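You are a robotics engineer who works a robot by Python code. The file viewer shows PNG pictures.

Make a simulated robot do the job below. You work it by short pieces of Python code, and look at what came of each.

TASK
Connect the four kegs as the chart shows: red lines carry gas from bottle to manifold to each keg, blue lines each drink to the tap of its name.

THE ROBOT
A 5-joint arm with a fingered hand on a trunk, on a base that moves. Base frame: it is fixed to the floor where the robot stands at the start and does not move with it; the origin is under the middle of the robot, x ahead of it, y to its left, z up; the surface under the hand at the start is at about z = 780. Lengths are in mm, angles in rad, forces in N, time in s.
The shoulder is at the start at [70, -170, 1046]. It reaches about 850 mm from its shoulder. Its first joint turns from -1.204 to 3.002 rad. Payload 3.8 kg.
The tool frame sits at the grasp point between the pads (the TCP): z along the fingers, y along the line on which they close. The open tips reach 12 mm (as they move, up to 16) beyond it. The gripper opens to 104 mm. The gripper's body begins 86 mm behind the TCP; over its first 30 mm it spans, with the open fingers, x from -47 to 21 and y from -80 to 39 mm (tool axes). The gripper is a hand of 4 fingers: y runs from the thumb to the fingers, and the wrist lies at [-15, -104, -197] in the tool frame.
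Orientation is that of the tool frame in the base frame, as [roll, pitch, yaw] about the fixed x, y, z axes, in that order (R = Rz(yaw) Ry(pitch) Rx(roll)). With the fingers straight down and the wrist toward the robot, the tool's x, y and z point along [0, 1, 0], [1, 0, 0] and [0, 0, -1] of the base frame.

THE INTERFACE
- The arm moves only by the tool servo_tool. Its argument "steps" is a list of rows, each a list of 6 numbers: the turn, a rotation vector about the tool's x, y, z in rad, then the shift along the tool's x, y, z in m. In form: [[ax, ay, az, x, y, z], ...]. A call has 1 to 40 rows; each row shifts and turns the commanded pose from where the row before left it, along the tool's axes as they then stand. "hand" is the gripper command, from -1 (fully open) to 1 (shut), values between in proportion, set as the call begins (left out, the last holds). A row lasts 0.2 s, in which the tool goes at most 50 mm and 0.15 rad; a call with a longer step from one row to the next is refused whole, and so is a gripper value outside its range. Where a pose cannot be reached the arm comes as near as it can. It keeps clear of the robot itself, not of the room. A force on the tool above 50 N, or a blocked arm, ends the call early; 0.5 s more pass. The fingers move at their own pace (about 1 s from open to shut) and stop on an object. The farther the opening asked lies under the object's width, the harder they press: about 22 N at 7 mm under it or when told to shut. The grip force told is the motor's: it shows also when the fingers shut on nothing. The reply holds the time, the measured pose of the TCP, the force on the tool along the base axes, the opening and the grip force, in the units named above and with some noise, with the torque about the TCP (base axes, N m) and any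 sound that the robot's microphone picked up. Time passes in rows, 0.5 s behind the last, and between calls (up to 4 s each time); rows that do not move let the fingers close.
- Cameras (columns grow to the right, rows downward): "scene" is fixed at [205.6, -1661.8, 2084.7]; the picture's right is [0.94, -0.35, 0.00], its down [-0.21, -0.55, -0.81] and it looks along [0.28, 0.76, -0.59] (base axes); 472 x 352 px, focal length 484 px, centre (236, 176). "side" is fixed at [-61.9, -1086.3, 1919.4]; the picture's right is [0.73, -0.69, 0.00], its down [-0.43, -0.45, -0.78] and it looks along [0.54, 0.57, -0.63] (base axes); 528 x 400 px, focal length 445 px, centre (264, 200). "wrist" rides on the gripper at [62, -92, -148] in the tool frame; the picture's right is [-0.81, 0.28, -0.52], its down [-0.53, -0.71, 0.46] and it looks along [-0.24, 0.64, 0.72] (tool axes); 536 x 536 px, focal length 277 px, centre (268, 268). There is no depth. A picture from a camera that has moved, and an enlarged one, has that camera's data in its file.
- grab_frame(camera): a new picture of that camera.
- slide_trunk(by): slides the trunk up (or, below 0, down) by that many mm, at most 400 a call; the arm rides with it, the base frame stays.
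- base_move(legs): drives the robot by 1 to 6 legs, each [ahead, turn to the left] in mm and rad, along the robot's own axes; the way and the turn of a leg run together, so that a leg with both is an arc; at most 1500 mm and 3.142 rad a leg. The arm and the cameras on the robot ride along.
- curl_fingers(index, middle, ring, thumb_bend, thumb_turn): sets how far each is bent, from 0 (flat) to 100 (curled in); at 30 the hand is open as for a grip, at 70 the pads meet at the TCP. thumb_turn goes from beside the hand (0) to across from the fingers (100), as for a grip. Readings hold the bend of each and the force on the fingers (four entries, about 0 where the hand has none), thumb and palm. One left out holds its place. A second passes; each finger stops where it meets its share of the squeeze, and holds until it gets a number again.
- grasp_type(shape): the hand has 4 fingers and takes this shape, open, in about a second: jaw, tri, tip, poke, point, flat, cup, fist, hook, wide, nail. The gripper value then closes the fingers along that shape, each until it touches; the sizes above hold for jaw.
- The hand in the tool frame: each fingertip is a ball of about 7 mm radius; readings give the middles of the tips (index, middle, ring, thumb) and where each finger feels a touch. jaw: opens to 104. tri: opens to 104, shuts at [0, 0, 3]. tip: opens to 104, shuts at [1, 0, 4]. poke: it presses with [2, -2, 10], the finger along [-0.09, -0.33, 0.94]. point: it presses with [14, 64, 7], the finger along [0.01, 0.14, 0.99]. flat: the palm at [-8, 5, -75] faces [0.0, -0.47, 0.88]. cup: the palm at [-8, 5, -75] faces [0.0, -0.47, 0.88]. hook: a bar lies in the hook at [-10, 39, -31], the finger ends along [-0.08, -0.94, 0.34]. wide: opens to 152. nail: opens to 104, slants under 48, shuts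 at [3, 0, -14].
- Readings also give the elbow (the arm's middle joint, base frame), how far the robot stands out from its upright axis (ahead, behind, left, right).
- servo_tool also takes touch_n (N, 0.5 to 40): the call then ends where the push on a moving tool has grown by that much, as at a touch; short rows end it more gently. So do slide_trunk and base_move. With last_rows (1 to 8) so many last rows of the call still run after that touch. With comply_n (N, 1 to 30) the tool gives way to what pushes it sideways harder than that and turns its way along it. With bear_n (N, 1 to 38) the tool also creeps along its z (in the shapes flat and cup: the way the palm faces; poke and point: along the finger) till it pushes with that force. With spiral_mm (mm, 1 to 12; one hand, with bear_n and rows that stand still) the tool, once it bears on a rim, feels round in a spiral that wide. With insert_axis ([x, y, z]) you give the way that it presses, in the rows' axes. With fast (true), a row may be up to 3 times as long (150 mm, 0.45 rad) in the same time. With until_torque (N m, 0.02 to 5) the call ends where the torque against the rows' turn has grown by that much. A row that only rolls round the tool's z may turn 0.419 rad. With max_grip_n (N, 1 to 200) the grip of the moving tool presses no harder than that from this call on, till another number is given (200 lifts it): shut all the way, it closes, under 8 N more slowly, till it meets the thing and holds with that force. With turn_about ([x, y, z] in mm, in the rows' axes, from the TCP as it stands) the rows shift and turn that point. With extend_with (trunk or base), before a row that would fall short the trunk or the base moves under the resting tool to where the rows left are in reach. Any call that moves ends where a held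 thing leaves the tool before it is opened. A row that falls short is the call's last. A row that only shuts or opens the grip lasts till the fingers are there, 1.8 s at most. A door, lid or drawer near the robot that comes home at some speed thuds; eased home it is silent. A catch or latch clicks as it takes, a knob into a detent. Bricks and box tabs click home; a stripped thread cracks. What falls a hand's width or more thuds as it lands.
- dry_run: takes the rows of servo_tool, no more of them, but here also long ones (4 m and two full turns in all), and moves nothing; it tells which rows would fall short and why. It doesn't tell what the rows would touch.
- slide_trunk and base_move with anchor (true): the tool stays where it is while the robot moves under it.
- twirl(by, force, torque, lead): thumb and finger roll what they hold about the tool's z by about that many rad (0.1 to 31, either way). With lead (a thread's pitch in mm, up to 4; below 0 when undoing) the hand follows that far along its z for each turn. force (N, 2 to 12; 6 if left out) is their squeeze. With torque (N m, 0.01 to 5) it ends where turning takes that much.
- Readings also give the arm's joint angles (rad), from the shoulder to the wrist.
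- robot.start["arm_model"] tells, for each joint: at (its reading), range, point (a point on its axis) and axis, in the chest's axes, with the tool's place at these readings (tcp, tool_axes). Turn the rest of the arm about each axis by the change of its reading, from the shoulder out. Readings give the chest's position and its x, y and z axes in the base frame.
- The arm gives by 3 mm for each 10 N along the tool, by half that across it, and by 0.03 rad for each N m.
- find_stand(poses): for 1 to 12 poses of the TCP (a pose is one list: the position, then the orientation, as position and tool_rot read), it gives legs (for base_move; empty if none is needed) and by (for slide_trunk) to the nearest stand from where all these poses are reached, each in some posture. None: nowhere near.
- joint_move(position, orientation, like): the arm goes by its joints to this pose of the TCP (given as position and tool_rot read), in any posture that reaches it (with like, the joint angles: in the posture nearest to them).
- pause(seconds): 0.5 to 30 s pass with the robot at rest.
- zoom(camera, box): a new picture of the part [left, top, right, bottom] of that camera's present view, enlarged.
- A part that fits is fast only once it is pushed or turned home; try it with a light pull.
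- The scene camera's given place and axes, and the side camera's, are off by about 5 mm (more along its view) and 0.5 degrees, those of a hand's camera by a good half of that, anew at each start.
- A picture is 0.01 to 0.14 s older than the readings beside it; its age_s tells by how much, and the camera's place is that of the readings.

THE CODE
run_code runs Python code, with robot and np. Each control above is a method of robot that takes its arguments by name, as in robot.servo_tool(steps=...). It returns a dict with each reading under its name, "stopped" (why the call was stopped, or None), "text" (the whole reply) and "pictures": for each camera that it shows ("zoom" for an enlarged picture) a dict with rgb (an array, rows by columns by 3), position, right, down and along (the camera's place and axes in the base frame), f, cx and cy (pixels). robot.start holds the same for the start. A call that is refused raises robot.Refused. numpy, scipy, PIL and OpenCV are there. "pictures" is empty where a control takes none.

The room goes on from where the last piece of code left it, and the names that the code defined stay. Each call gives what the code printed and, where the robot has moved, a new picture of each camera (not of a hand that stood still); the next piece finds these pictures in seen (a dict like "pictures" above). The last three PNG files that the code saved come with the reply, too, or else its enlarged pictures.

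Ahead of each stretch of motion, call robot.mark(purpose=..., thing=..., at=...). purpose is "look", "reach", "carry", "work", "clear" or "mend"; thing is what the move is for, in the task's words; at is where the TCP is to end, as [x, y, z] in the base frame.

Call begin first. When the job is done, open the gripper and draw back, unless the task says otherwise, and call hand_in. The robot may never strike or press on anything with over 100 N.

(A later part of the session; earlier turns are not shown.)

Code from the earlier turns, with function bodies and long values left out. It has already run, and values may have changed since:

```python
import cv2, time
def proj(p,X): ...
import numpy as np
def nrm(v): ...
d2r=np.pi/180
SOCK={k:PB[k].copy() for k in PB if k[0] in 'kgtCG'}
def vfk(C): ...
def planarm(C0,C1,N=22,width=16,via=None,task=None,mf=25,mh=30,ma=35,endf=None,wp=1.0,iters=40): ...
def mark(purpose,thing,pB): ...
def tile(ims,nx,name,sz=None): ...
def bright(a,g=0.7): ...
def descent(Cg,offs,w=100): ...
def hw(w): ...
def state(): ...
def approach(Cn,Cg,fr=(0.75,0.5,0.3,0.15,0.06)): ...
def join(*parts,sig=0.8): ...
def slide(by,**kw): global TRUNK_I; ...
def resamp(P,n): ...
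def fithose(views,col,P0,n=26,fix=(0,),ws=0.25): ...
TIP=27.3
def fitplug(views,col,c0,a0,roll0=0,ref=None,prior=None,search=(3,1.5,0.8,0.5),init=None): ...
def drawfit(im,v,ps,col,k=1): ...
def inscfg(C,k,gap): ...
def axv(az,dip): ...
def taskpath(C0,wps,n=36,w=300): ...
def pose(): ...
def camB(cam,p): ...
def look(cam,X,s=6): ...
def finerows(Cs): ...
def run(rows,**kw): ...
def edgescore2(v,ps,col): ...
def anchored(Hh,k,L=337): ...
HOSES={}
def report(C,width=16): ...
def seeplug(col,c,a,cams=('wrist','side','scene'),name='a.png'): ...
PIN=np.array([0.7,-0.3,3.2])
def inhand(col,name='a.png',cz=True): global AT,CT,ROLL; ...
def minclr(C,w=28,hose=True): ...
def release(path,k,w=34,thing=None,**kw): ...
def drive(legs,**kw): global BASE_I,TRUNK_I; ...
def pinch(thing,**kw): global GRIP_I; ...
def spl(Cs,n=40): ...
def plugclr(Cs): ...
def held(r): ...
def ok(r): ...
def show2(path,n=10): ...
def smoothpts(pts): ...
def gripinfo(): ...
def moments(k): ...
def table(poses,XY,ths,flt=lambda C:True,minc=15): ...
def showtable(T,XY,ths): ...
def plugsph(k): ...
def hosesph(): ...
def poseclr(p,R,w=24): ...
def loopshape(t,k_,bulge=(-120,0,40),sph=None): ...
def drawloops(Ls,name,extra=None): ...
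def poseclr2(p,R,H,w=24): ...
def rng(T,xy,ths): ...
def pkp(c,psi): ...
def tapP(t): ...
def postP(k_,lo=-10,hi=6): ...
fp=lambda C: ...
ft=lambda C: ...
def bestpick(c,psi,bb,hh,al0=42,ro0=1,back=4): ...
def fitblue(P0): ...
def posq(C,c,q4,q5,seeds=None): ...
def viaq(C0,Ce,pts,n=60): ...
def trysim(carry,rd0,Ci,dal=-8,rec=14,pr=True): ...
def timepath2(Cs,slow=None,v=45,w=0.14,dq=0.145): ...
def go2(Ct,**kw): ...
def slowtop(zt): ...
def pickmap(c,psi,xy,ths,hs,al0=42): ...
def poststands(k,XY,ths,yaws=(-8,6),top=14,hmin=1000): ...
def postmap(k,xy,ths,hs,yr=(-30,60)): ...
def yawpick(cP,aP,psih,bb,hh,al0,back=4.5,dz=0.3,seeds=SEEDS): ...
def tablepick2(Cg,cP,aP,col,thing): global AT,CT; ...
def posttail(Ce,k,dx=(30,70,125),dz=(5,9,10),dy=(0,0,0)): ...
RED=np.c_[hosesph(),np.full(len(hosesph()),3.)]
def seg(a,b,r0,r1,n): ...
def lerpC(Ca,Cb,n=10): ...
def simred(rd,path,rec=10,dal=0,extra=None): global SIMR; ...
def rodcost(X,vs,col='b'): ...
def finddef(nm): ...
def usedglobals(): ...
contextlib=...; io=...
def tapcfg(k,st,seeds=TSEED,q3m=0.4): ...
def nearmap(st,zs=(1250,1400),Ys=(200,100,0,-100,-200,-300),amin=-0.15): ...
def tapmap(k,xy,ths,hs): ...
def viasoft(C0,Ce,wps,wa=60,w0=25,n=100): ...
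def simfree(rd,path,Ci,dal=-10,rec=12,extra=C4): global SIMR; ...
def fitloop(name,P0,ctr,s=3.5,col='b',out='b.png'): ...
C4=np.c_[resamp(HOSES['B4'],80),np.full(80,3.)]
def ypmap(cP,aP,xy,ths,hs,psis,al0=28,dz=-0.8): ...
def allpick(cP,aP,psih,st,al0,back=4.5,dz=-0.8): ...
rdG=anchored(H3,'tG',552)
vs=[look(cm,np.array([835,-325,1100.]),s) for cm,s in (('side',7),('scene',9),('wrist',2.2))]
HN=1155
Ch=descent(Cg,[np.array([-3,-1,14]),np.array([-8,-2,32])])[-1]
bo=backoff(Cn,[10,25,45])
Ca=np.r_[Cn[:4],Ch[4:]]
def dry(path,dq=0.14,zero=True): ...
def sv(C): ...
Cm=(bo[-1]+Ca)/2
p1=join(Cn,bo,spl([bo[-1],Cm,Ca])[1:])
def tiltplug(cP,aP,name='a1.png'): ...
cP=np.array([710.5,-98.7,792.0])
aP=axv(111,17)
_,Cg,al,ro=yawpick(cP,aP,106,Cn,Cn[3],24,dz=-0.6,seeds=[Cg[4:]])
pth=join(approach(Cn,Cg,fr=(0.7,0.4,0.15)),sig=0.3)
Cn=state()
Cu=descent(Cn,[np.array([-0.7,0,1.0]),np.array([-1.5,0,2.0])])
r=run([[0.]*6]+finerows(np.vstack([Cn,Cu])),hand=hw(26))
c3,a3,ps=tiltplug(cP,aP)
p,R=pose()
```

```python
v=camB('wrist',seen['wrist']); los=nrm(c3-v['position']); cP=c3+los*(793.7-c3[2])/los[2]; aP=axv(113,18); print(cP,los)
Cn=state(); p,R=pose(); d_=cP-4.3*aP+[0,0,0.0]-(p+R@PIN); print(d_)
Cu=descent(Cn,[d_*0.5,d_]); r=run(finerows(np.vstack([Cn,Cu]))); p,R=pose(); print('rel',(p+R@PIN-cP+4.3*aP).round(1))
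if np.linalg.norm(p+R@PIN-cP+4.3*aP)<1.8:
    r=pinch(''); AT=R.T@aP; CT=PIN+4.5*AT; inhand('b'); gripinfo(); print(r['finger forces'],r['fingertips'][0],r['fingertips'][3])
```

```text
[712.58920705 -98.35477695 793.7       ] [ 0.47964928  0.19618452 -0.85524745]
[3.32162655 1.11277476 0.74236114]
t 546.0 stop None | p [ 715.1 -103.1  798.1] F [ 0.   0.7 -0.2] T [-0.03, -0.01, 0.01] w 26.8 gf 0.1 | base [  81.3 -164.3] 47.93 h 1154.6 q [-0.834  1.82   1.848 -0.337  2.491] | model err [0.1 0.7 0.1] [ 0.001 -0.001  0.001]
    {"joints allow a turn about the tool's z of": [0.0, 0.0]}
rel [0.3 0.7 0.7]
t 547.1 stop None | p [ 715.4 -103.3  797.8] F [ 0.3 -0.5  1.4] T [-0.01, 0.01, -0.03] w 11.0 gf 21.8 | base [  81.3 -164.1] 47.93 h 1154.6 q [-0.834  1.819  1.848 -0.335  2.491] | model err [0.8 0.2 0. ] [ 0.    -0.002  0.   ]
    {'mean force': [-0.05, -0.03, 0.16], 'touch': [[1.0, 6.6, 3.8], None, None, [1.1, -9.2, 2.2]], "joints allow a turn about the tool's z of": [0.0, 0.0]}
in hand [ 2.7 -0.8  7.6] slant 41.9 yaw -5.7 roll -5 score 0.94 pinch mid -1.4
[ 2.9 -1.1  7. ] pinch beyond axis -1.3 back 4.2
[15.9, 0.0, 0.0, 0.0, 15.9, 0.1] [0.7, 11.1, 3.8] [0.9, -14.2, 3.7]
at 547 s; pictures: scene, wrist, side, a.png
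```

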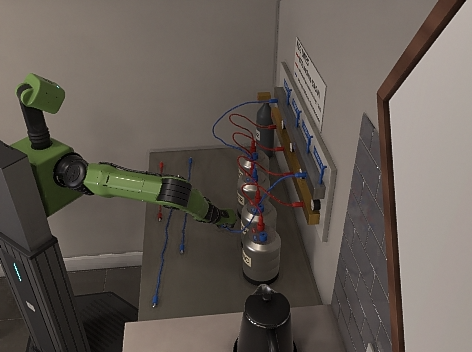

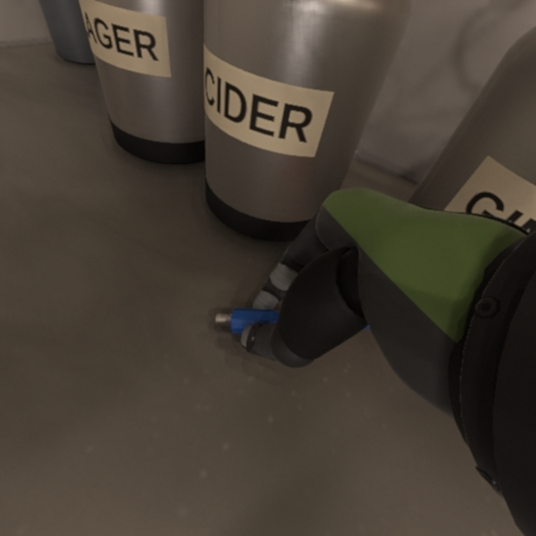

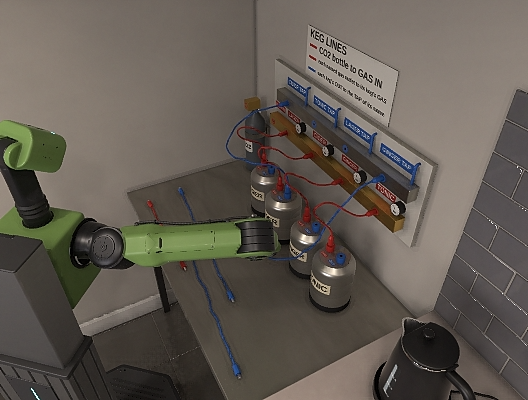

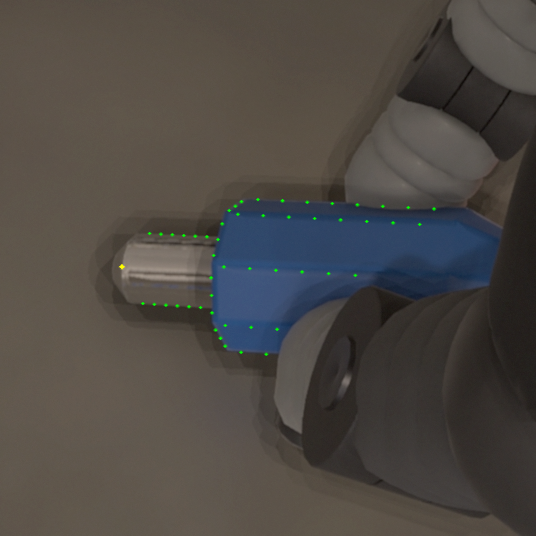

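```python
k='kGo'; H3=HOSES.pop('B3'); CT=np.array([2.9,-1.0,7.2]); CT0,AT0=CT.copy(),AT.copy(); Cn=state()
postmap(k,Cn[:2],[28,29,30,31,32,33],[1030,1060,1090,1120,1155],yr=(-25,25))
for th,hh in ((30.5,1155),(29,1060)):
    Ci,e=inscfg(np.r_[Cn[:2],th*d2r,hh,-0.4,2.0,1.45,0.3,0.9],k,-14); Ce,e2=inscfg(Ci,k,20); print(Ci[4:].round(2),Ce[4:].round(2),round(sv(Ci),2),round(sv(Ce),2),report(np.array([Ci,Ce]),12))
    tl=posttail(Ce,k,dx=(30,70,125,170),dz=(5,12,25,40),dy=(0,0,0,0)); show2(tl,4); print(report(tl,12))
```

```text
1030          1060          1090          1120          1155
  28      -9>-12 c2    -11>-15 c0   -14>-19 c-2   -18>-24 c-6             .
  29      -6>-7 c-2     -7>-11 c1    -10>-16 c1   -15>-22 c-3             .
  30      -2>-3 c-8     -2>-6 c-7    -5>-11 c-3     -9>-18 c2             .
  31       3>2 c-14     2>-0 c-14     0>-4 c-11    -3>-12 c-6   -12>-23 c-0
  32       6>6 c-20      6>5 c-20      5>2 c-18     3>-4 c-15    -3>-19 c-5
  33     10>10 c-24    10>10 c-24     10>8 c-24      8>4 c-22     4>-8 c-16
[-0.6   2.28  1.79 -0.38  1.35] [-0.47  2.19  1.74 -0.14  1.18] 0.36 0.37 fing 30@0 hand 80@0 arm 164@0 body 301@0 self 233@0 cam 90@0 hose -3@1 jlim 0.29
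ik err 0.3 max joint step 0.21
[ 672. -239. 1079.] [-0.  0. -1.] [-0.32  2.    1.44  1.4   0.36] y [-0.89  0.45  0.1 ] clr 74
[ 727. -239. 1061.] [-0.  0. -1.] [-0.32  1.96  1.46  1.1   0.5 ] y [-0.7   0.71  0.1 ] clr 50
[ 784. -239. 1049.] [-0.  0. -1.] [-0.33  1.96  1.55  0.67  0.68] y [-0.37  0.92  0.1 ] clr 25
[ 842. -239. 1039.] [ 0.  0. -1.] [-0.47  2.19  1.74 -0.14  1.18] y [0.27 0.96 0.1 ] clr 12
fing 64@15 hand 115@15 arm 178@12 body 301@0 self 239@15 cam 90@0 hose -3@15 jlim 0.38
[-0.39  2.26  1.65  0.08  1.21] [-0.35  2.28  1.58  0.22  1.2 ] 0.39 0.4 fing 30@0 hand 81@0 arm 147@0 body 233@0 self 230@1 cam 90@0 hose 1@1 jlim 0.29
ik err 0.1 max joint step 0.10
[ 672. -239. 1079.] [-0.  0. -1.] [-0.08  2.06  1.49  1.3   0.67] y [-0.78  0.62  0.1 ] clr 95
[ 727. -239. 1061.] [-0.  0. -1.] [-0.15  2.07  1.49  1.04  0.74] y [-0.59  0.8   0.1 ] clr 62
[ 784. -239. 1049.] [-0.  0. -1.] [-0.21  2.12  1.54  0.67  0.9 ] y [-0.29  0.95  0.1 ] clr 32
[ 842. -239. 1039.] [ 0.  0. -1.] [-0.35  2.28  1.58  0.22  1.2 ] y [0.12 0.99 0.1 ] clr 16
fing 64@15 hand 115@15 arm 173@15 body 233@0 self 230@15 cam 90@15 hose 1@15 jlim 0.29
at 547 s; pictures: none, as the robot has not moved
```

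```python
thN=31.0*d2r
Ci,e=inscfg(np.r_[Cn[:2],thN,Cn[3],-0.6,2.28,1.79,-0.38,1.35],k,-14); Ce,e2=inscfg(Ci,k,20)
tail=posttail(Ce,k,dx=(30,70,125,160),dz=(5,14,32,48),dy=(0,0,0,0)); Cl=tail[0].copy(); Cl[2]=Cn[2]; show2(np.array([Cl,tail[0]]),2)
up=descent(Cn,[np.array([-3,0,15.]),np.array([-10,0,40.])],w=30); show2(up,2)
rdG=anchored(H3 if False else rdG.X[1:-3],'tG',552); p,R=pose(); fat=np.vstack([RED,C4]); fat=np.c_[fat[:,:3],np.full(len(fat),12.)]
SIMR=64.5; rdG.rest(p+R@CT,R@AT,fat,n=60); SIMR=0
mid=planarm(up[-1],Cl,width=12,mo=40,mf=35)[0]; lift=join(Cn,up,mid[1:]); show2(lift,9); print(report(lift[6:],12),min(sv(C) for C in lift),dry(lift))
s1,fr=simred(rdG,np.vstack([lift,lerpC(lift[-1],tail[0]),tail,Ci]),rec=12,extra=C4); drawloops([f[0] for f in fr[2:]],'a.png',fr[-1][1]); print(s1.X[::3].round().tolist())
```

```text
ik err 0.3 max joint step 0.19
[ 677.  -61. 1087.] [-0.  0. -1.] [-0.31  2.    1.41  1.4   0.39] y [-0.97  0.21  0.1 ] clr 46
[ 682. -239. 1087.] [-0.  0. -1.] [-0.31  2.    1.41  1.4   0.39] y [-0.87  0.48  0.1 ] clr 73
[710. -98. 807.] [-0.23  0.9  -0.36] [-0.74  1.69  1.99 -0.61  2.34] y [0.97 0.2  0.15] clr 20
[704. -98. 832.] [-0.1   0.9  -0.42] [-0.69  1.66  2.14 -0.9   2.29] y [0.96 0.11 0.26] clr 44
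[713. -98. 793.] [-0.35  0.88 -0.32] [-0.83  1.82  1.85 -0.34  2.49] y [0.96 0.27 0.01] clr 7
[707. -95. 824.] [-0.16  0.9  -0.4 ] [-0.71  1.68  2.09 -0.79  2.29] y [0.96 0.16 0.22] clr 36
[705. -64. 852.] [-0.34  0.8  -0.5 ] [-0.63  1.72  2.08 -0.65  2.06] y [0.86 0.42 0.29] clr 42
[703. -32. 881.] [-0.53  0.59 -0.61] [-0.57  1.78  2.   -0.34  1.81] y [0.61 0.72 0.33] clr 35
[696.  -9. 920.] [-0.61  0.33 -0.72] [-0.49  1.85  1.92  0.    1.54] y [0.23 0.91 0.36] clr 53
[687.   1. 962.] [-0.55  0.1  -0.83] [-0.43  1.91  1.84  0.31  1.29] y [-0.16  0.93  0.34] clr 66
[ 677.    0. 1009.] [-0.39 -0.06 -0.92] [-0.36  1.98  1.75  0.63  1.05] y [-0.53  0.8   0.28] clr 57
[ 673.  -16. 1055.] [-0.19 -0.12 -0.98] [-0.31  2.03  1.62  0.98  0.77] y [-0.81  0.56  0.19] clr 54
[ 677.  -61. 1087.] [-0.  0. -1.] [-0.31  2.    1.41  1.4   0.39] y [-0.97  0.21  0.1 ] clr 46
fing 19@0 hand 35@0 arm 129@41 body 304@0 self 250@82 cam 90@0 hose 31@92 jlim 0.39 0.14543760764617197 ok 27
tq y [-0.07  0.16  0.15  0.1  -0.02 -0.06  0.04  0.23  0.37  0.35  0.43  0.44] 
   |tq| [0.07 0.18 0.24 0.28 0.29 0.21 0.21 0.33 0.38 0.39 0.44 0.45]
[[842.0, -239.0, 1006.0], [851.0, -246.0, 1058.0], [883.0, -277.0, 1079.0], [911.0, -319.0, 1069.0], [920.0, -364.0, 1047.0], [902.0, -410.0, 1034.0], [866.0, -442.0, 1048.0], [834.0, -445.0, 1087.0], [825.0, -423.0, 1132.0], [842.0, -392.0, 1169.0], [879.0, -366.0, 1194.0], [928.0, -355.0, 1203.0], [975.0, -355.0, 1203.0]]
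at 547 s; pictures: scene, wrist, side, a.png
```

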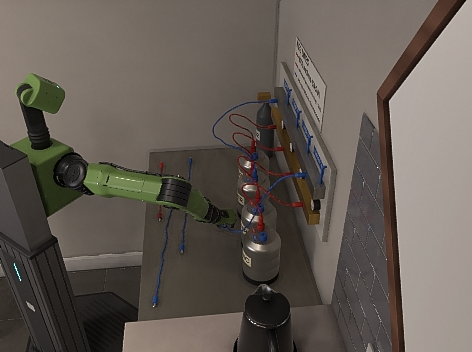

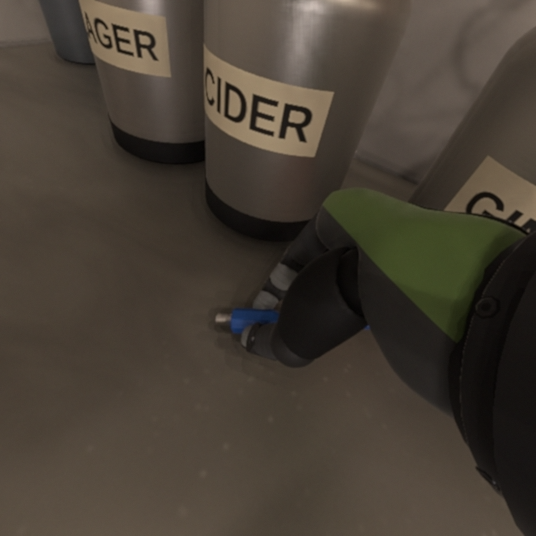

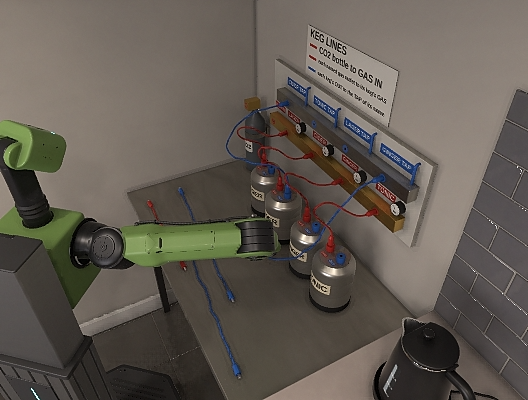

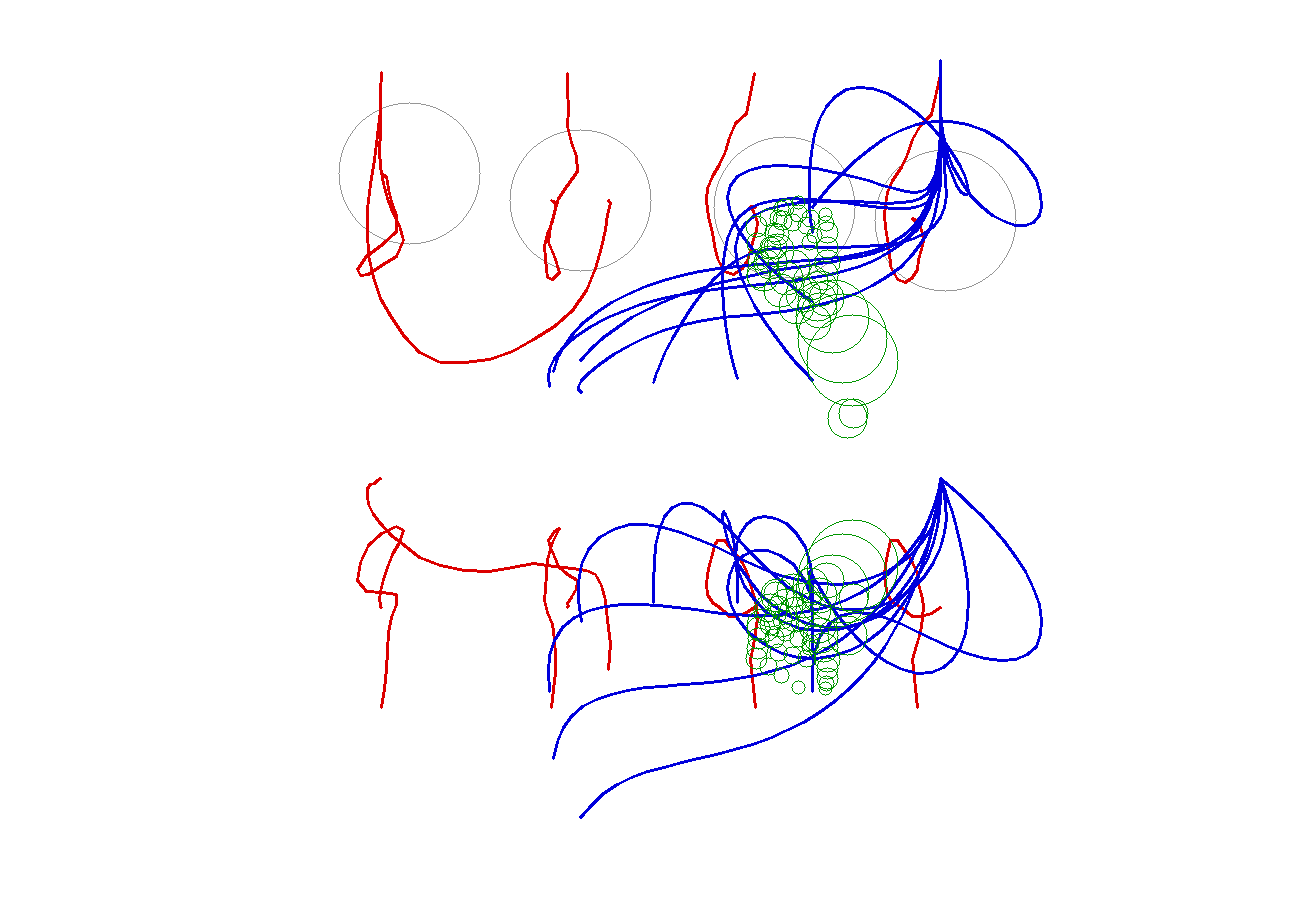

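```python
vs3=list(vs); print([v['position'].round() for v in vs3])
P0=smoothpts([SOCK['gT']-[35,0,0],[880,-352,1095],[830,-350,1135],[785,-345,1140],[785,-342,1100],[820,-338,1065],SOCK['kTg']+[0,0,35]])
vs2=[look(cm,np.array([850,-300,1090.]),s) for cm,s in (('side',4.5),('scene',6))]
def showfit(Hs,vs,out='a.png'):
    ims=[]
    for v in vs:
        im=bright(v['rgb'])
        for H_ in Hs:
            for u,w in proj(v,H_): cv2.circle(im,(int(u),int(w)),2,(255,255,0),-1)
        ims.append(im)
    tile(ims,len(ims),out)
R4n=fithose(vs2,'r',P0,n=20,fix=(0,-1),ws=0.4); print(R4n[::2].round().tolist(),np.linalg.norm(np.diff(R4n,axis=0),axis=1).sum())
P0=smoothpts([SOCK['gG']-[35,0,0],[880,-182,1095],[830,-180,1135],[790,-180,1140],[792,-182,1100],[830,-186,1065],SOCK['kGg']+[0,0,35]])
vs4=[look(cm,np.array([850,-180,1090.]),s) for cm,s in (('side',5),('scene',6.5))]
R3n=fithose(vs4,'r',P0,n=20,fix=(0,-1),ws=0.4); print(R3n[::2].round().tolist(),np.linalg.norm(np.diff(R3n,axis=0),axis=1).sum())
showfit([R4n],vs2+[vs3[2]]); showfit([R3n],vs4,'b.png')
```

```text
[array([  208., -1069.,  1921.]), array([  615., -1558.,  2090.]), array([ 912., -260., 1361.])]
[[927.0, -355.0, 1083.0], [893.0, -355.0, 1095.0], [865.0, -349.0, 1115.0], [838.0, -341.0, 1139.0], [810.0, -333.0, 1159.0], [777.0, -327.0, 1159.0], [767.0, -322.0, 1131.0], [786.0, -324.0, 1101.0], [808.0, -329.0, 1074.0], [826.0, -333.0, 1044.0]] 335.5924976475549
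[[928.0, -186.0, 1084.0], [894.0, -178.0, 1086.0], [863.0, -166.0, 1099.0], [837.0, -153.0, 1119.0], [807.0, -145.0, 1137.0], [777.0, -150.0, 1149.0], [774.0, -172.0, 1129.0], [797.0, -181.0, 1104.0], [821.0, -185.0, 1076.0], [838.0, -187.0, 1044.0]] 334.69647517946134
at 547 s; pictures: a.png, b.png
```

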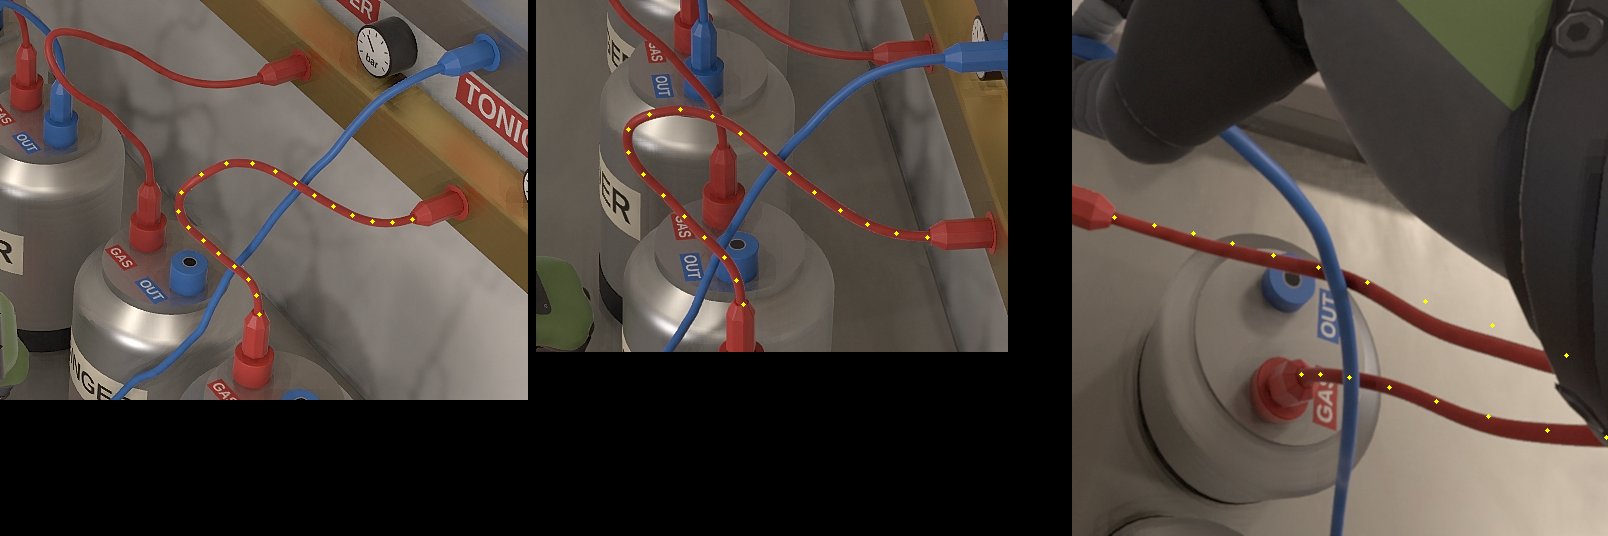

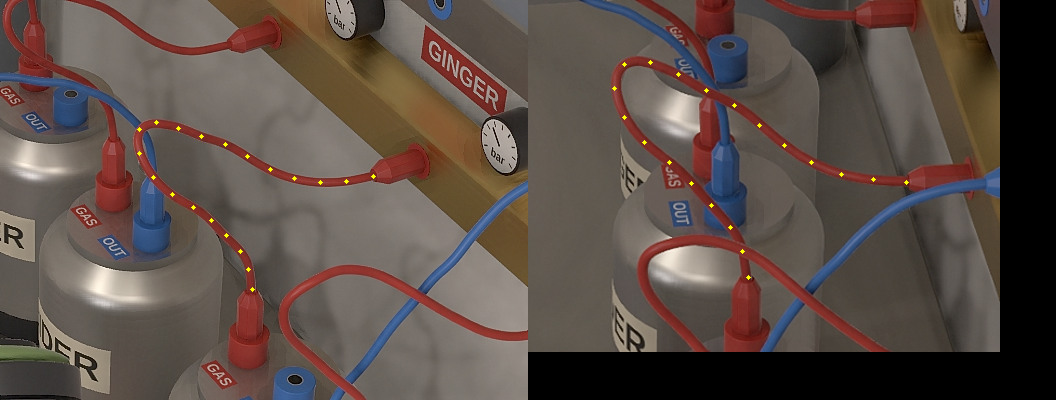

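```python
def withplugs(H,ka,kb): return np.vstack([SOCK[ka],H,SOCK[kb]+[0,0,10]])
HOSES['R3']=withplugs(R3n,'gG','kGg'); HOSES['R4']=withplugs(R4n,'gT','kTg')
ims=[]
for nm,ka,kb in (('R2','gC','kCg'),('R5','gL','kLg')):
    y0,y1=SOCK[ka][1],SOCK[kb][1]; xk=SOCK[kb][0]
    P0=smoothpts([SOCK[ka]-[35,0,0],[880,y0,1098],[830,y0,1138],[790,y1,1150],[790,y1,1112],[xk-15,y1,1066],SOCK[kb]+[0,0,35]])
    vs4=[look(cm,np.array([850,y0,1090.]),s) for cm,s in (('side',5.5),('scene',7))]
    Hn=fithose(vs4,'r',P0,n=20,fix=(0,-1),ws=0.4); print(nm,Hn[::2].round().tolist(),np.linalg.norm(np.diff(Hn,axis=0),axis=1).sum()); showfit([Hn],vs4,nm+'.png'); HOSES[nm]=withplugs(Hn,ka,kb)
def mkred(names=('R2','R3','R4','R5')):
    return np.vstack([np.c_[resamp(HOSES[n],66),np.full(66,3.)] for n in names])
RED=mkred()
P0=smoothpts([p+R@CT-22*(R@AT),[739,-178,830],[764,-225,872],[782,-258,925],[797,-280,982],[810,-295,1037],[826,-310,1097],[853,-332,1155],[890,-350,1192],SOCK['tG']-[35,0,0]])
rdG=anchored(P0,'tG',555); fat=np.vstack([RED,C4]); fat=np.c_[fat[:,:3],np.full(len(fat),12.)]
SIMR=64.5; rdG.rest(p+R@CT,R@AT,fat,n=60); SIMR=0; print(rdG.X[::4].round().tolist())
s1,fr=simred(rdG,np.vstack([lift,lerpC(lift[-1],tail[0]),tail,Ci]),rec=12,extra=C4); drawloops([f[0] for f in fr[5:]],'a.png',fr[-1][1]); print(s1.X[::3].round().tolist())
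postmap(k,Cn[:2],[28,29,30,31,32,33],[1030,1060,1090,1120,1155],yr=(-30,25))
```

```text
R2 [[929.0, -16.0, 1084.0], [894.0, -16.0, 1090.0], [865.0, -15.0, 1110.0], [840.0, -14.0, 1136.0], [810.0, -13.0, 1156.0], [778.0, -3.0, 1160.0], [772.0, 4.0, 1130.0], [795.0, 2.0, 1101.0], [825.0, -0.0, 1078.0], [844.0, -1.0, 1046.0]] 344.19427636415764
R5 [[929.0, 154.0, 1084.0], [895.0, 155.0, 1089.0], [865.0, 161.0, 1107.0], [837.0, 168.0, 1128.0], [804.0, 172.0, 1142.0], [775.0, 172.0, 1135.0], [787.0, 164.0, 1107.0], [818.0, 159.0, 1090.0], [849.0, 157.0, 1072.0], [868.0, 155.0, 1043.0]] 331.8569607704986
[[713.0, -100.0, 793.0], [738.0, -161.0, 818.0], [761.0, -213.0, 853.0], [781.0, -254.0, 902.0], [797.0, -283.0, 960.0], [812.0, -302.0, 1023.0], [828.0, -317.0, 1087.0], [852.0, -334.0, 1147.0], [896.0, -352.0, 1195.0], [963.0, -355.0, 1203.0]]
tq y [-0.01  0.2   0.16  0.16  0.09  0.03  0.19  0.35  0.36  0.12 -0.03 -0.04] 
   |tq| [0.01 0.21 0.27 0.28 0.28 0.25 0.3  0.37 0.37 0.38 0.1  0.14]
[[842.0, -239.0, 1006.0], [840.0, -235.0, 1060.0], [822.0, -214.0, 1101.0], [782.0, -192.0, 1119.0], [735.0, -191.0, 1106.0], [711.0, -222.0, 1079.0], [724.0, -267.0, 1067.0], [760.0, -298.0, 1082.0], [798.0, -314.0, 1112.0], [833.0, -325.0, 1146.0], [868.0, -341.0, 1179.0], [911.0, -354.0, 1201.0], [963.0, -355.0, 1203.0]]
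               1030          1060          1090          1120          1155
  28     -9>-12 c-0   -11>-15 c-2   -14>-19 c-4   -18>-24 c-7   -24>-29 c-7
  29      -6>-7 c-6    -7>-11 c-3   -10>-16 c-1   -15>-22 c-5   -21>-28 c-8
  30     -2>-3 c-14    -2>-6 c-12    -5>-11 c-8    -9>-18 c-0   -18>-26 c-7
  31       3>2 c-21     2>-0 c-20     0>-4 c-17   -3>-12 c-11   -12>-23 c-2
  32       6>6 c-27      6>5 c-27      5>2 c-26     3>-4 c-22   -3>-19 c-10
  33     10>10 c-33    10>10 c-33     10>8 c-32      8>4 c-30     4>-8 c-24
at 547 s; pictures: R2.png, R5.png, a.png
```

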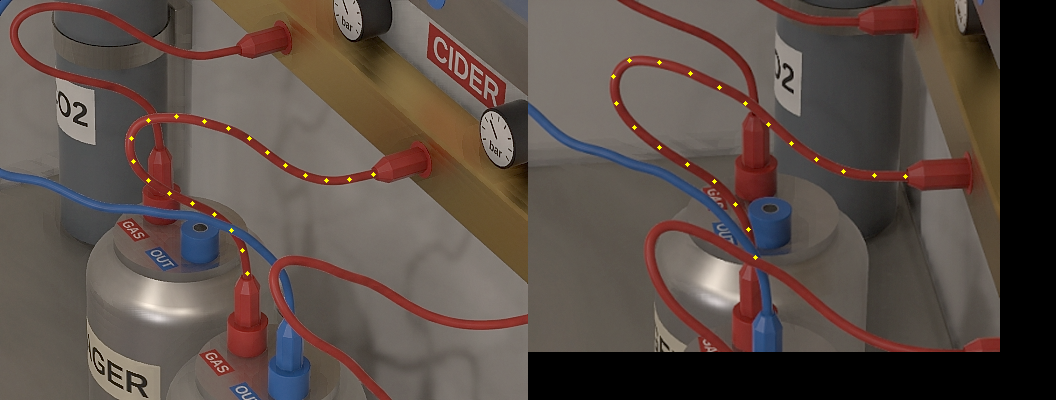

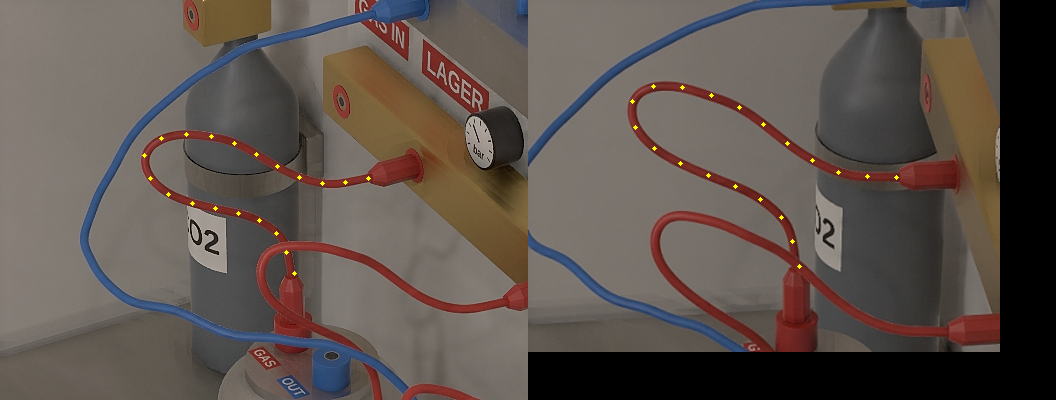

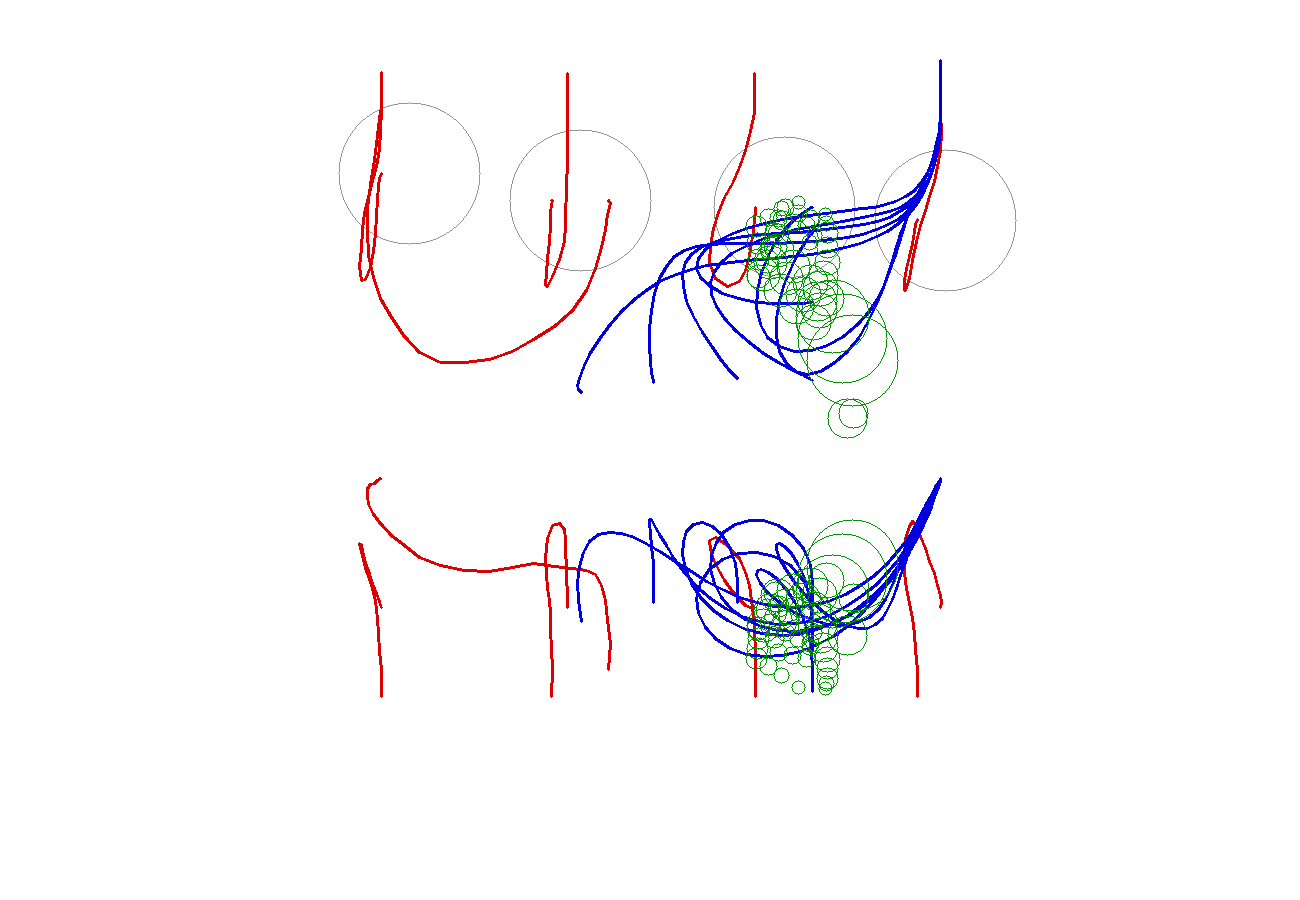

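```python
res=[]
for Xh,Yh,zh in ((680,-239,1250),(700,-260,1340),(660,-239,1330)):
    with contextlib.redirect_stdout(io.StringIO()):
        c0=SOCK[k]+[0,0,TIP+20]
        tl=taskpath(Ce,[(c0+[-30,0,5],axv(0,90)),(c0+[-75,0,22],axv(0,90)),((735,-239,1125),axv(0,90)),((Xh+12,(Yh-239)/2,(zh+1125)/2),axv(0,90)),((Xh,Yh,zh),axv(0,90))],n=40)[::-1]
    Cl=tl[0].copy(); Cl[2]=Cn[2]; show2(np.array([Cl,tl[0],tl[15]]),3); print(report(tl,12),min(sv(C) for C in tl))
    mid=planarm(up[-1],Cl,width=12,mo=40,mf=35)[0]; lf=join(Cn,up,mid[1:]); print(report(lf[6:],12),min(sv(C) for C in lf))
    s1,fr=simred(rdG,np.vstack([lf,lerpC(lf[-1],tl[0]),tl,Ci]),rec=14,extra=C4); print(s1.X[::3].round().tolist()); res.append((lf,tl,s1,fr))
for i,nm in enumerate(('a.png','b.png','c.png')): drawloops([f[0] for f in res[i][3][7:]],nm,res[i][3][-1][1])
```

```text
[ 676.  -62. 1250.] [ 0.  0. -1.] [0.04 2.13 1.41 1.32 0.87] y [-0.87  0.48  0.1 ] clr 96
[ 680. -239. 1250.] [ 0. -0. -1.] [0.04 2.13 1.41 1.32 0.87] y [-0.7   0.71  0.1 ] clr 96
[ 719. -239. 1149.] [-0.  0. -1.] [-0.17  2.04  1.4   1.24  0.65] y [-0.71  0.7   0.1 ] clr 71
fing 64@39 hand 115@39 arm 175@36 body 301@0 self 242@0 cam 81@0 hose -6@34 jlim 0.43 0.3822697418831496
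fing 19@0 hand 35@0 arm 130@0 body 304@0 self 242@88 cam 81@87 hose 37@65 jlim 0.39 0.14671740460387625
tq y [-0.01  0.19  0.16  0.13  0.09  0.05 -0.02 -0.03 -0.05 -0.12 -0.17 -0.15 -0.23 -0.2 ] 
   |tq| [0.01 0.2  0.25 0.29 0.32 0.41 0.52 0.22 0.23 0.31 0.17 0.16 0.27 0.21]
[[842.0, -239.0, 1006.0], [837.0, -236.0, 1059.0], [813.0, -226.0, 1102.0], [773.0, -220.0, 1131.0], [729.0, -231.0, 1151.0], [695.0, -264.0, 1165.0], [690.0, -312.0, 1176.0], [716.0, -353.0, 1184.0], [762.0, -372.0, 1189.0], [812.0, -373.0, 1194.0], [861.0, -364.0, 1199.0], [911.0, -356.0, 1203.0], [963.0, -355.0, 1203.0]]
[ 701.  -76. 1340.] [ 0.  0. -1.] [0.1  2.29 1.28 1.23 1.13] y [-0.69  0.72  0.1 ] clr 87
[ 700. -260. 1340.] [ 0.  0. -1.] [0.1  2.29 1.28 1.23 1.13] y [-0.45  0.89  0.1 ] clr 87
[ 718. -246. 1201.] [ 0.  0. -1.] [-0.09  2.09  1.36  1.26  0.77] y [-0.67  0.74  0.1 ] clr 97
fing 64@39 hand 115@39 arm 175@36 body 301@0 self 229@0 cam 72@0 hose -6@35 jlim 0.28 0.3822697418831496
fing 19@0 hand 35@0 arm 129@0 body 304@0 self 229@96 cam 72@96 hose 35@65 jlim 0.28 0.14692120873753042
tq y [-0.01  0.19  0.16  0.1   0.09  0.09  0.18 -0.15 -0.15 -0.16 -0.11 -0.15 -0.2  -0.2 ] 
   |tq| [0.01 0.21 0.26 0.31 0.38 0.57 0.35 0.36 0.35 0.34 0.25 0.16 0.21 0.21]
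[[842.0, -239.0, 1006.0], [837.0, -236.0, 1059.0], [813.0, -226.0, 1102.0], [773.0, -220.0, 1131.0], [729.0, -231.0, 1151.0], [695.0, -264.0, 1165.0], [690.0, -312.0, 1176.0], [716.0, -353.0, 1184.0], [762.0, -372.0, 1189.0], [812.0, -373.0, 1194.0], [861.0, -364.0, 1199.0], [911.0, -356.0, 1203.0], [963.0, -355.0, 1203.0]]
[ 657.  -67. 1330.] [ 0.  0. -1.] [0.18 2.26 1.42 1.24 1.11] y [-0.77  0.63  0.1 ] clr 87
[ 660. -239. 1330.] [ 0. -0. -1.] [0.18 2.26 1.42 1.24 1.11] y [-0.56  0.83  0.1 ] clr 87
[ 691. -239. 1193.] [ 0. -0. -1.] [-0.08  2.07  1.4   1.34  0.71] y [-0.76  0.65  0.1 ] clr 103
fing 64@39 hand 115@39 arm 175@36 body 301@0 self 231@0 cam 72@0 hose -6@35 jlim 0.30 0.3822697418831496
fing 19@0 hand 35@0 arm 129@0 body 304@0 self 231@92 cam 72@92 hose 37@55 jlim 0.30 0.14645171980611674
tq y [-0.01  0.19  0.16  0.08  0.06  0.04 -0.15 -0.15 -0.16 -0.13 -0.11 -0.15 -0.2  -0.2 ] 
   |tq| [0.01 0.21 0.25 0.31 0.35 0.31 0.38 0.35 0.34 0.27 0.14 0.16 0.21 0.21]
[[842.0, -239.0, 1006.0], [837.0, -236.0, 1059.0], [813.0, -226.0, 1102.0], [773.0, -220.0, 1131.0], [729.0, -231.0, 1151.0], [695.0, -264.0, 1165.0], [690.0, -312.0, 1176.0], [716.0, -353.0, 1184.0], [762.0, -372.0, 1189.0], [812.0, -373.0, 1194.0], [861.0, -364.0, 1199.0], [911.0, -356.0, 1203.0], [963.0, -355.0, 1203.0]]
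at 547 s; pictures: a.png, b.png, c.png
```

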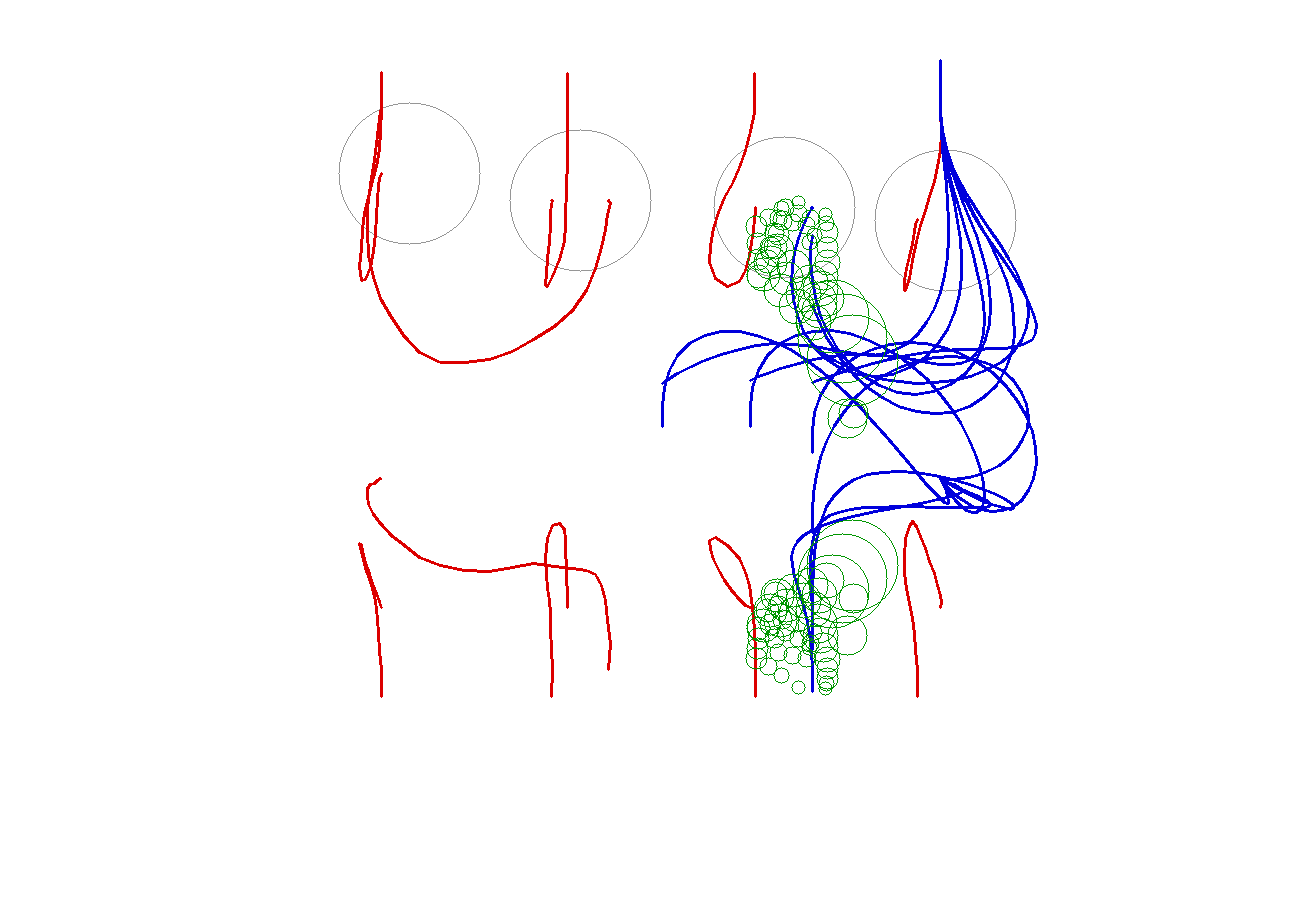

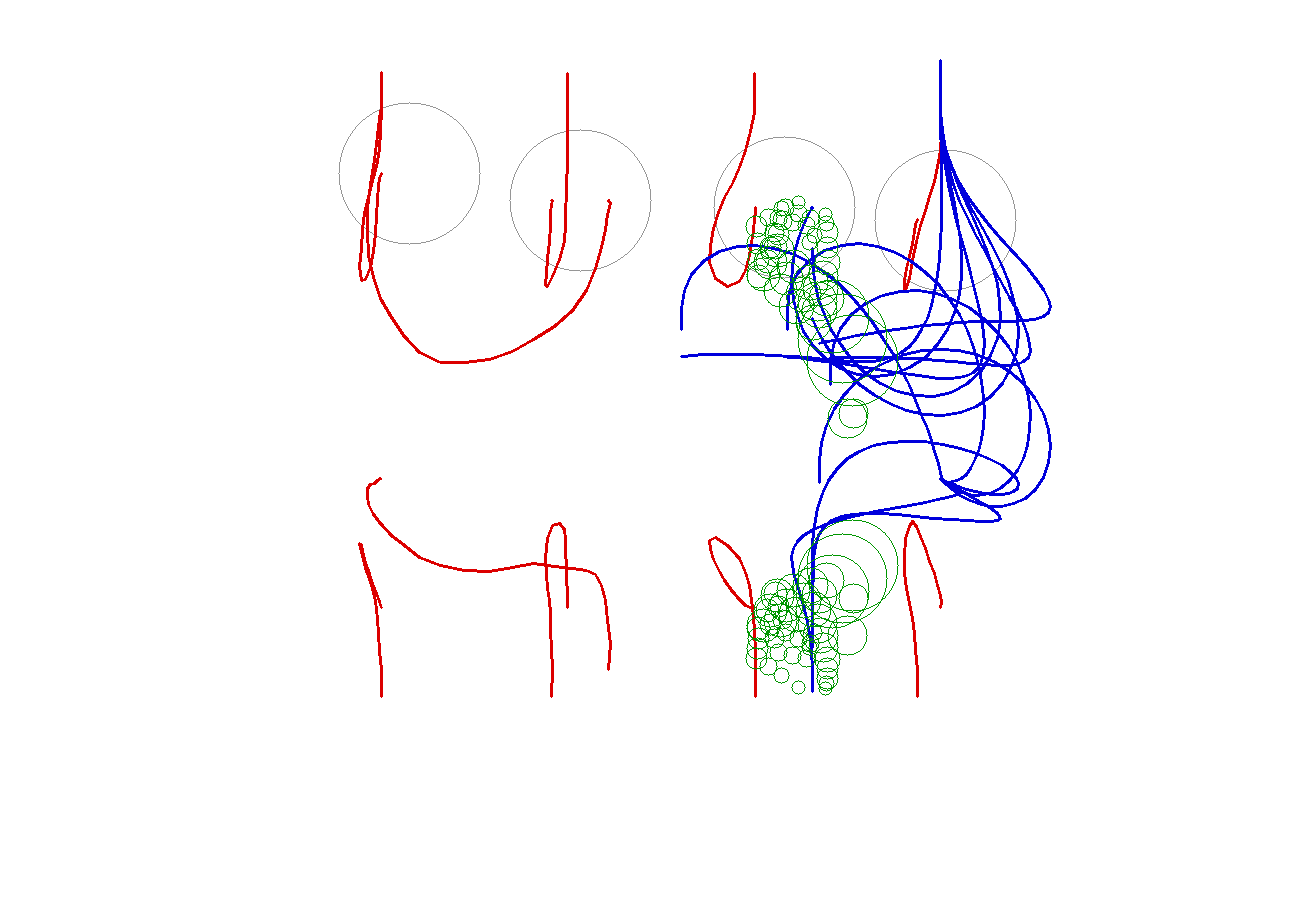

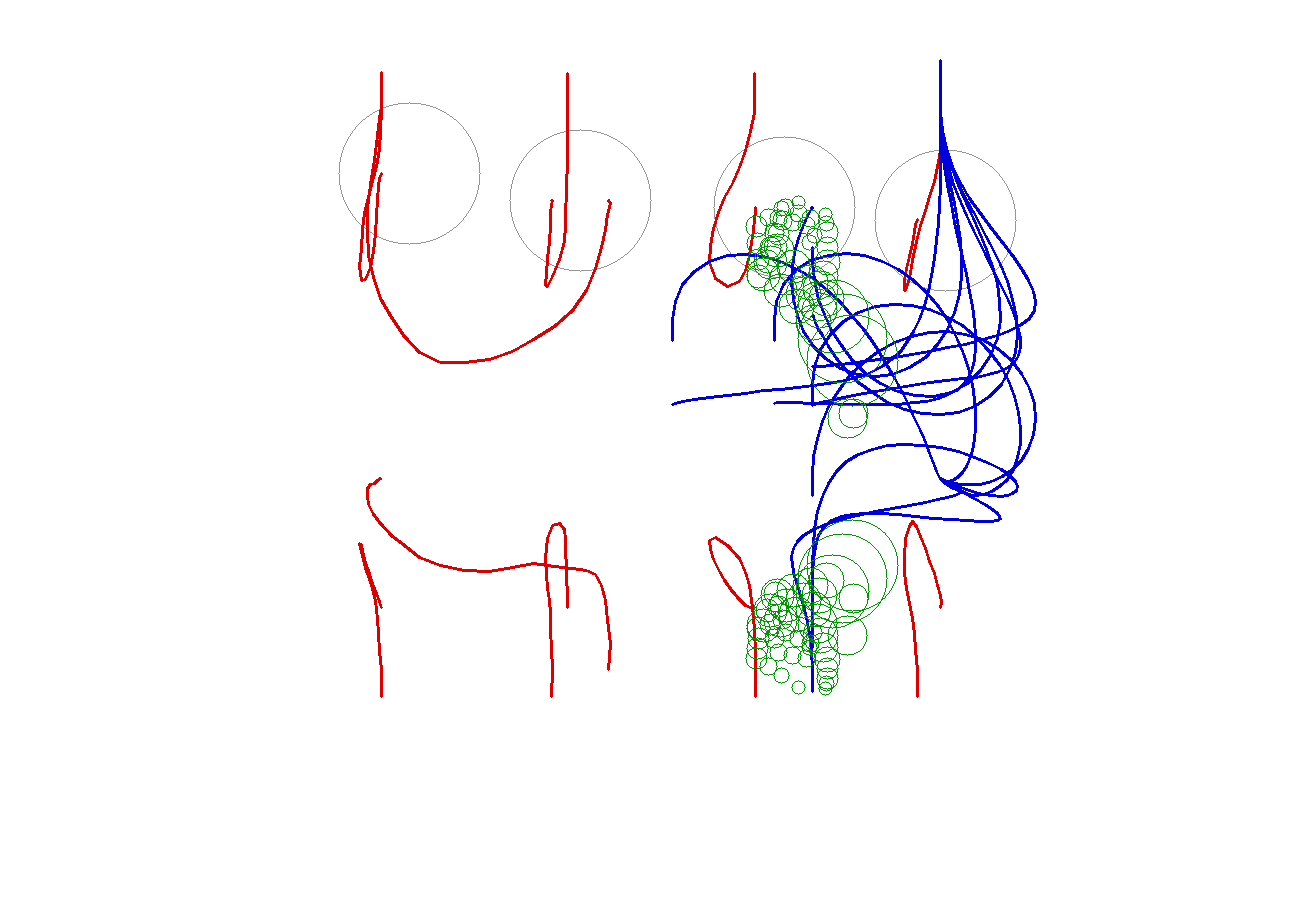

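```python
def quiet(f,*a,**kw):
    with contextlib.redirect_stdout(io.StringIO()): return f(*a,**kw)
tl=quiet(taskpath,Ce,[(c0+[-30,0,5],axv(0,90)),(c0+[-75,0,22],axv(0,90)),((730,-239,1125),axv(0,90)),((690,-239,1200),axv(0,90)),((672,-239,1275),axv(0,90))],n=40)[::-1]
Cl=tl[0].copy(); Cl[2]=Cn[2]; mid=planarm(up[-1],Cl,width=12,mo=40,mf=35)[0]; lf=join(Cn,up,mid[1:]); print(report(lf[6:],12),min(sv(C) for C in lf),plugclr(lf[8:]))
mark('carry','the Ginger blue line to the Ginger keg OUT post',vfk(Ce)[0][0])
r=go2(timepath2(lf,v=42,w=0.135))
if r is not None and held(r) and ok(r):
    r=drive([[0,(30.9*d2r-Cn[2])*1.025]]); inhand('b'); gripinfo(); Cn=state(); print(Cn[2]/d2r)
    postmap(k,Cn[:2],[Cn[2]/d2r],[1090,1120,1140,1155],yr=(-30,25))
```

```text
fing 19@0 hand 35@0 arm 129@0 body 304@0 self 239@89 cam 78@89 hose 37@64 jlim 0.39 0.14696952469553343 (np.float64(13.0), np.float64(56.0))
t 552.5 stop None | p [ 666.6  -69.3 1282.5] F [-0.1  0.4  0.3] T [0.0, 0.01, 0.0] w 9.4 gf 21.9 | base [  81.2 -163.9] 47.93 h 1155.7 q [0.093 2.166 1.41  1.307 0.934] | model err [ 0.2 -1.7 -1. ] [ 0.002 -0.     0.002]
    {'touch': [[0.8, 6.8, 4.3], None, None, [1.8, -7.4, 2.6]], "joints allow a turn about the tool's z of": [0.0, 0.0]}
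   rows 24 dq [ 0.733  0.001 -0.001 -0.004  0.004 -0.004]
t 554.6 stop None | p [ 667.1 -246.1 1283.3] F [ 0.4 -0.1 -0.1] T [-0.01, 0.02, 0.01] w 9.3 gf 21.7 | base [  81.  -163.9] 30.59 h 1155.7 q [0.094 2.166 1.414 1.306 0.935] | model err [-0.4 -0.5  0.2] [0.001 0.002 0.002]
    {'touch': [[-0.2, 7.6, 3.8], None, None, [0.0, -8.1, 2.1]]}
in hand [ 1.2 -0.8  6.6] slant 42.3 yaw -6.9 roll -2 score 0.93 pinch mid -0.9
[ 1.1 -0.6  6.8] pinch beyond axis -2.4 back 2.8
30.586173348952787
               1090          1120          1140          1155
  30     -3>-9 c-12    -8>-17 c-3   -13>-23 c-2   -17>-27 c-5
at 555 s; pictures: scene, wrist, side, a.png
```

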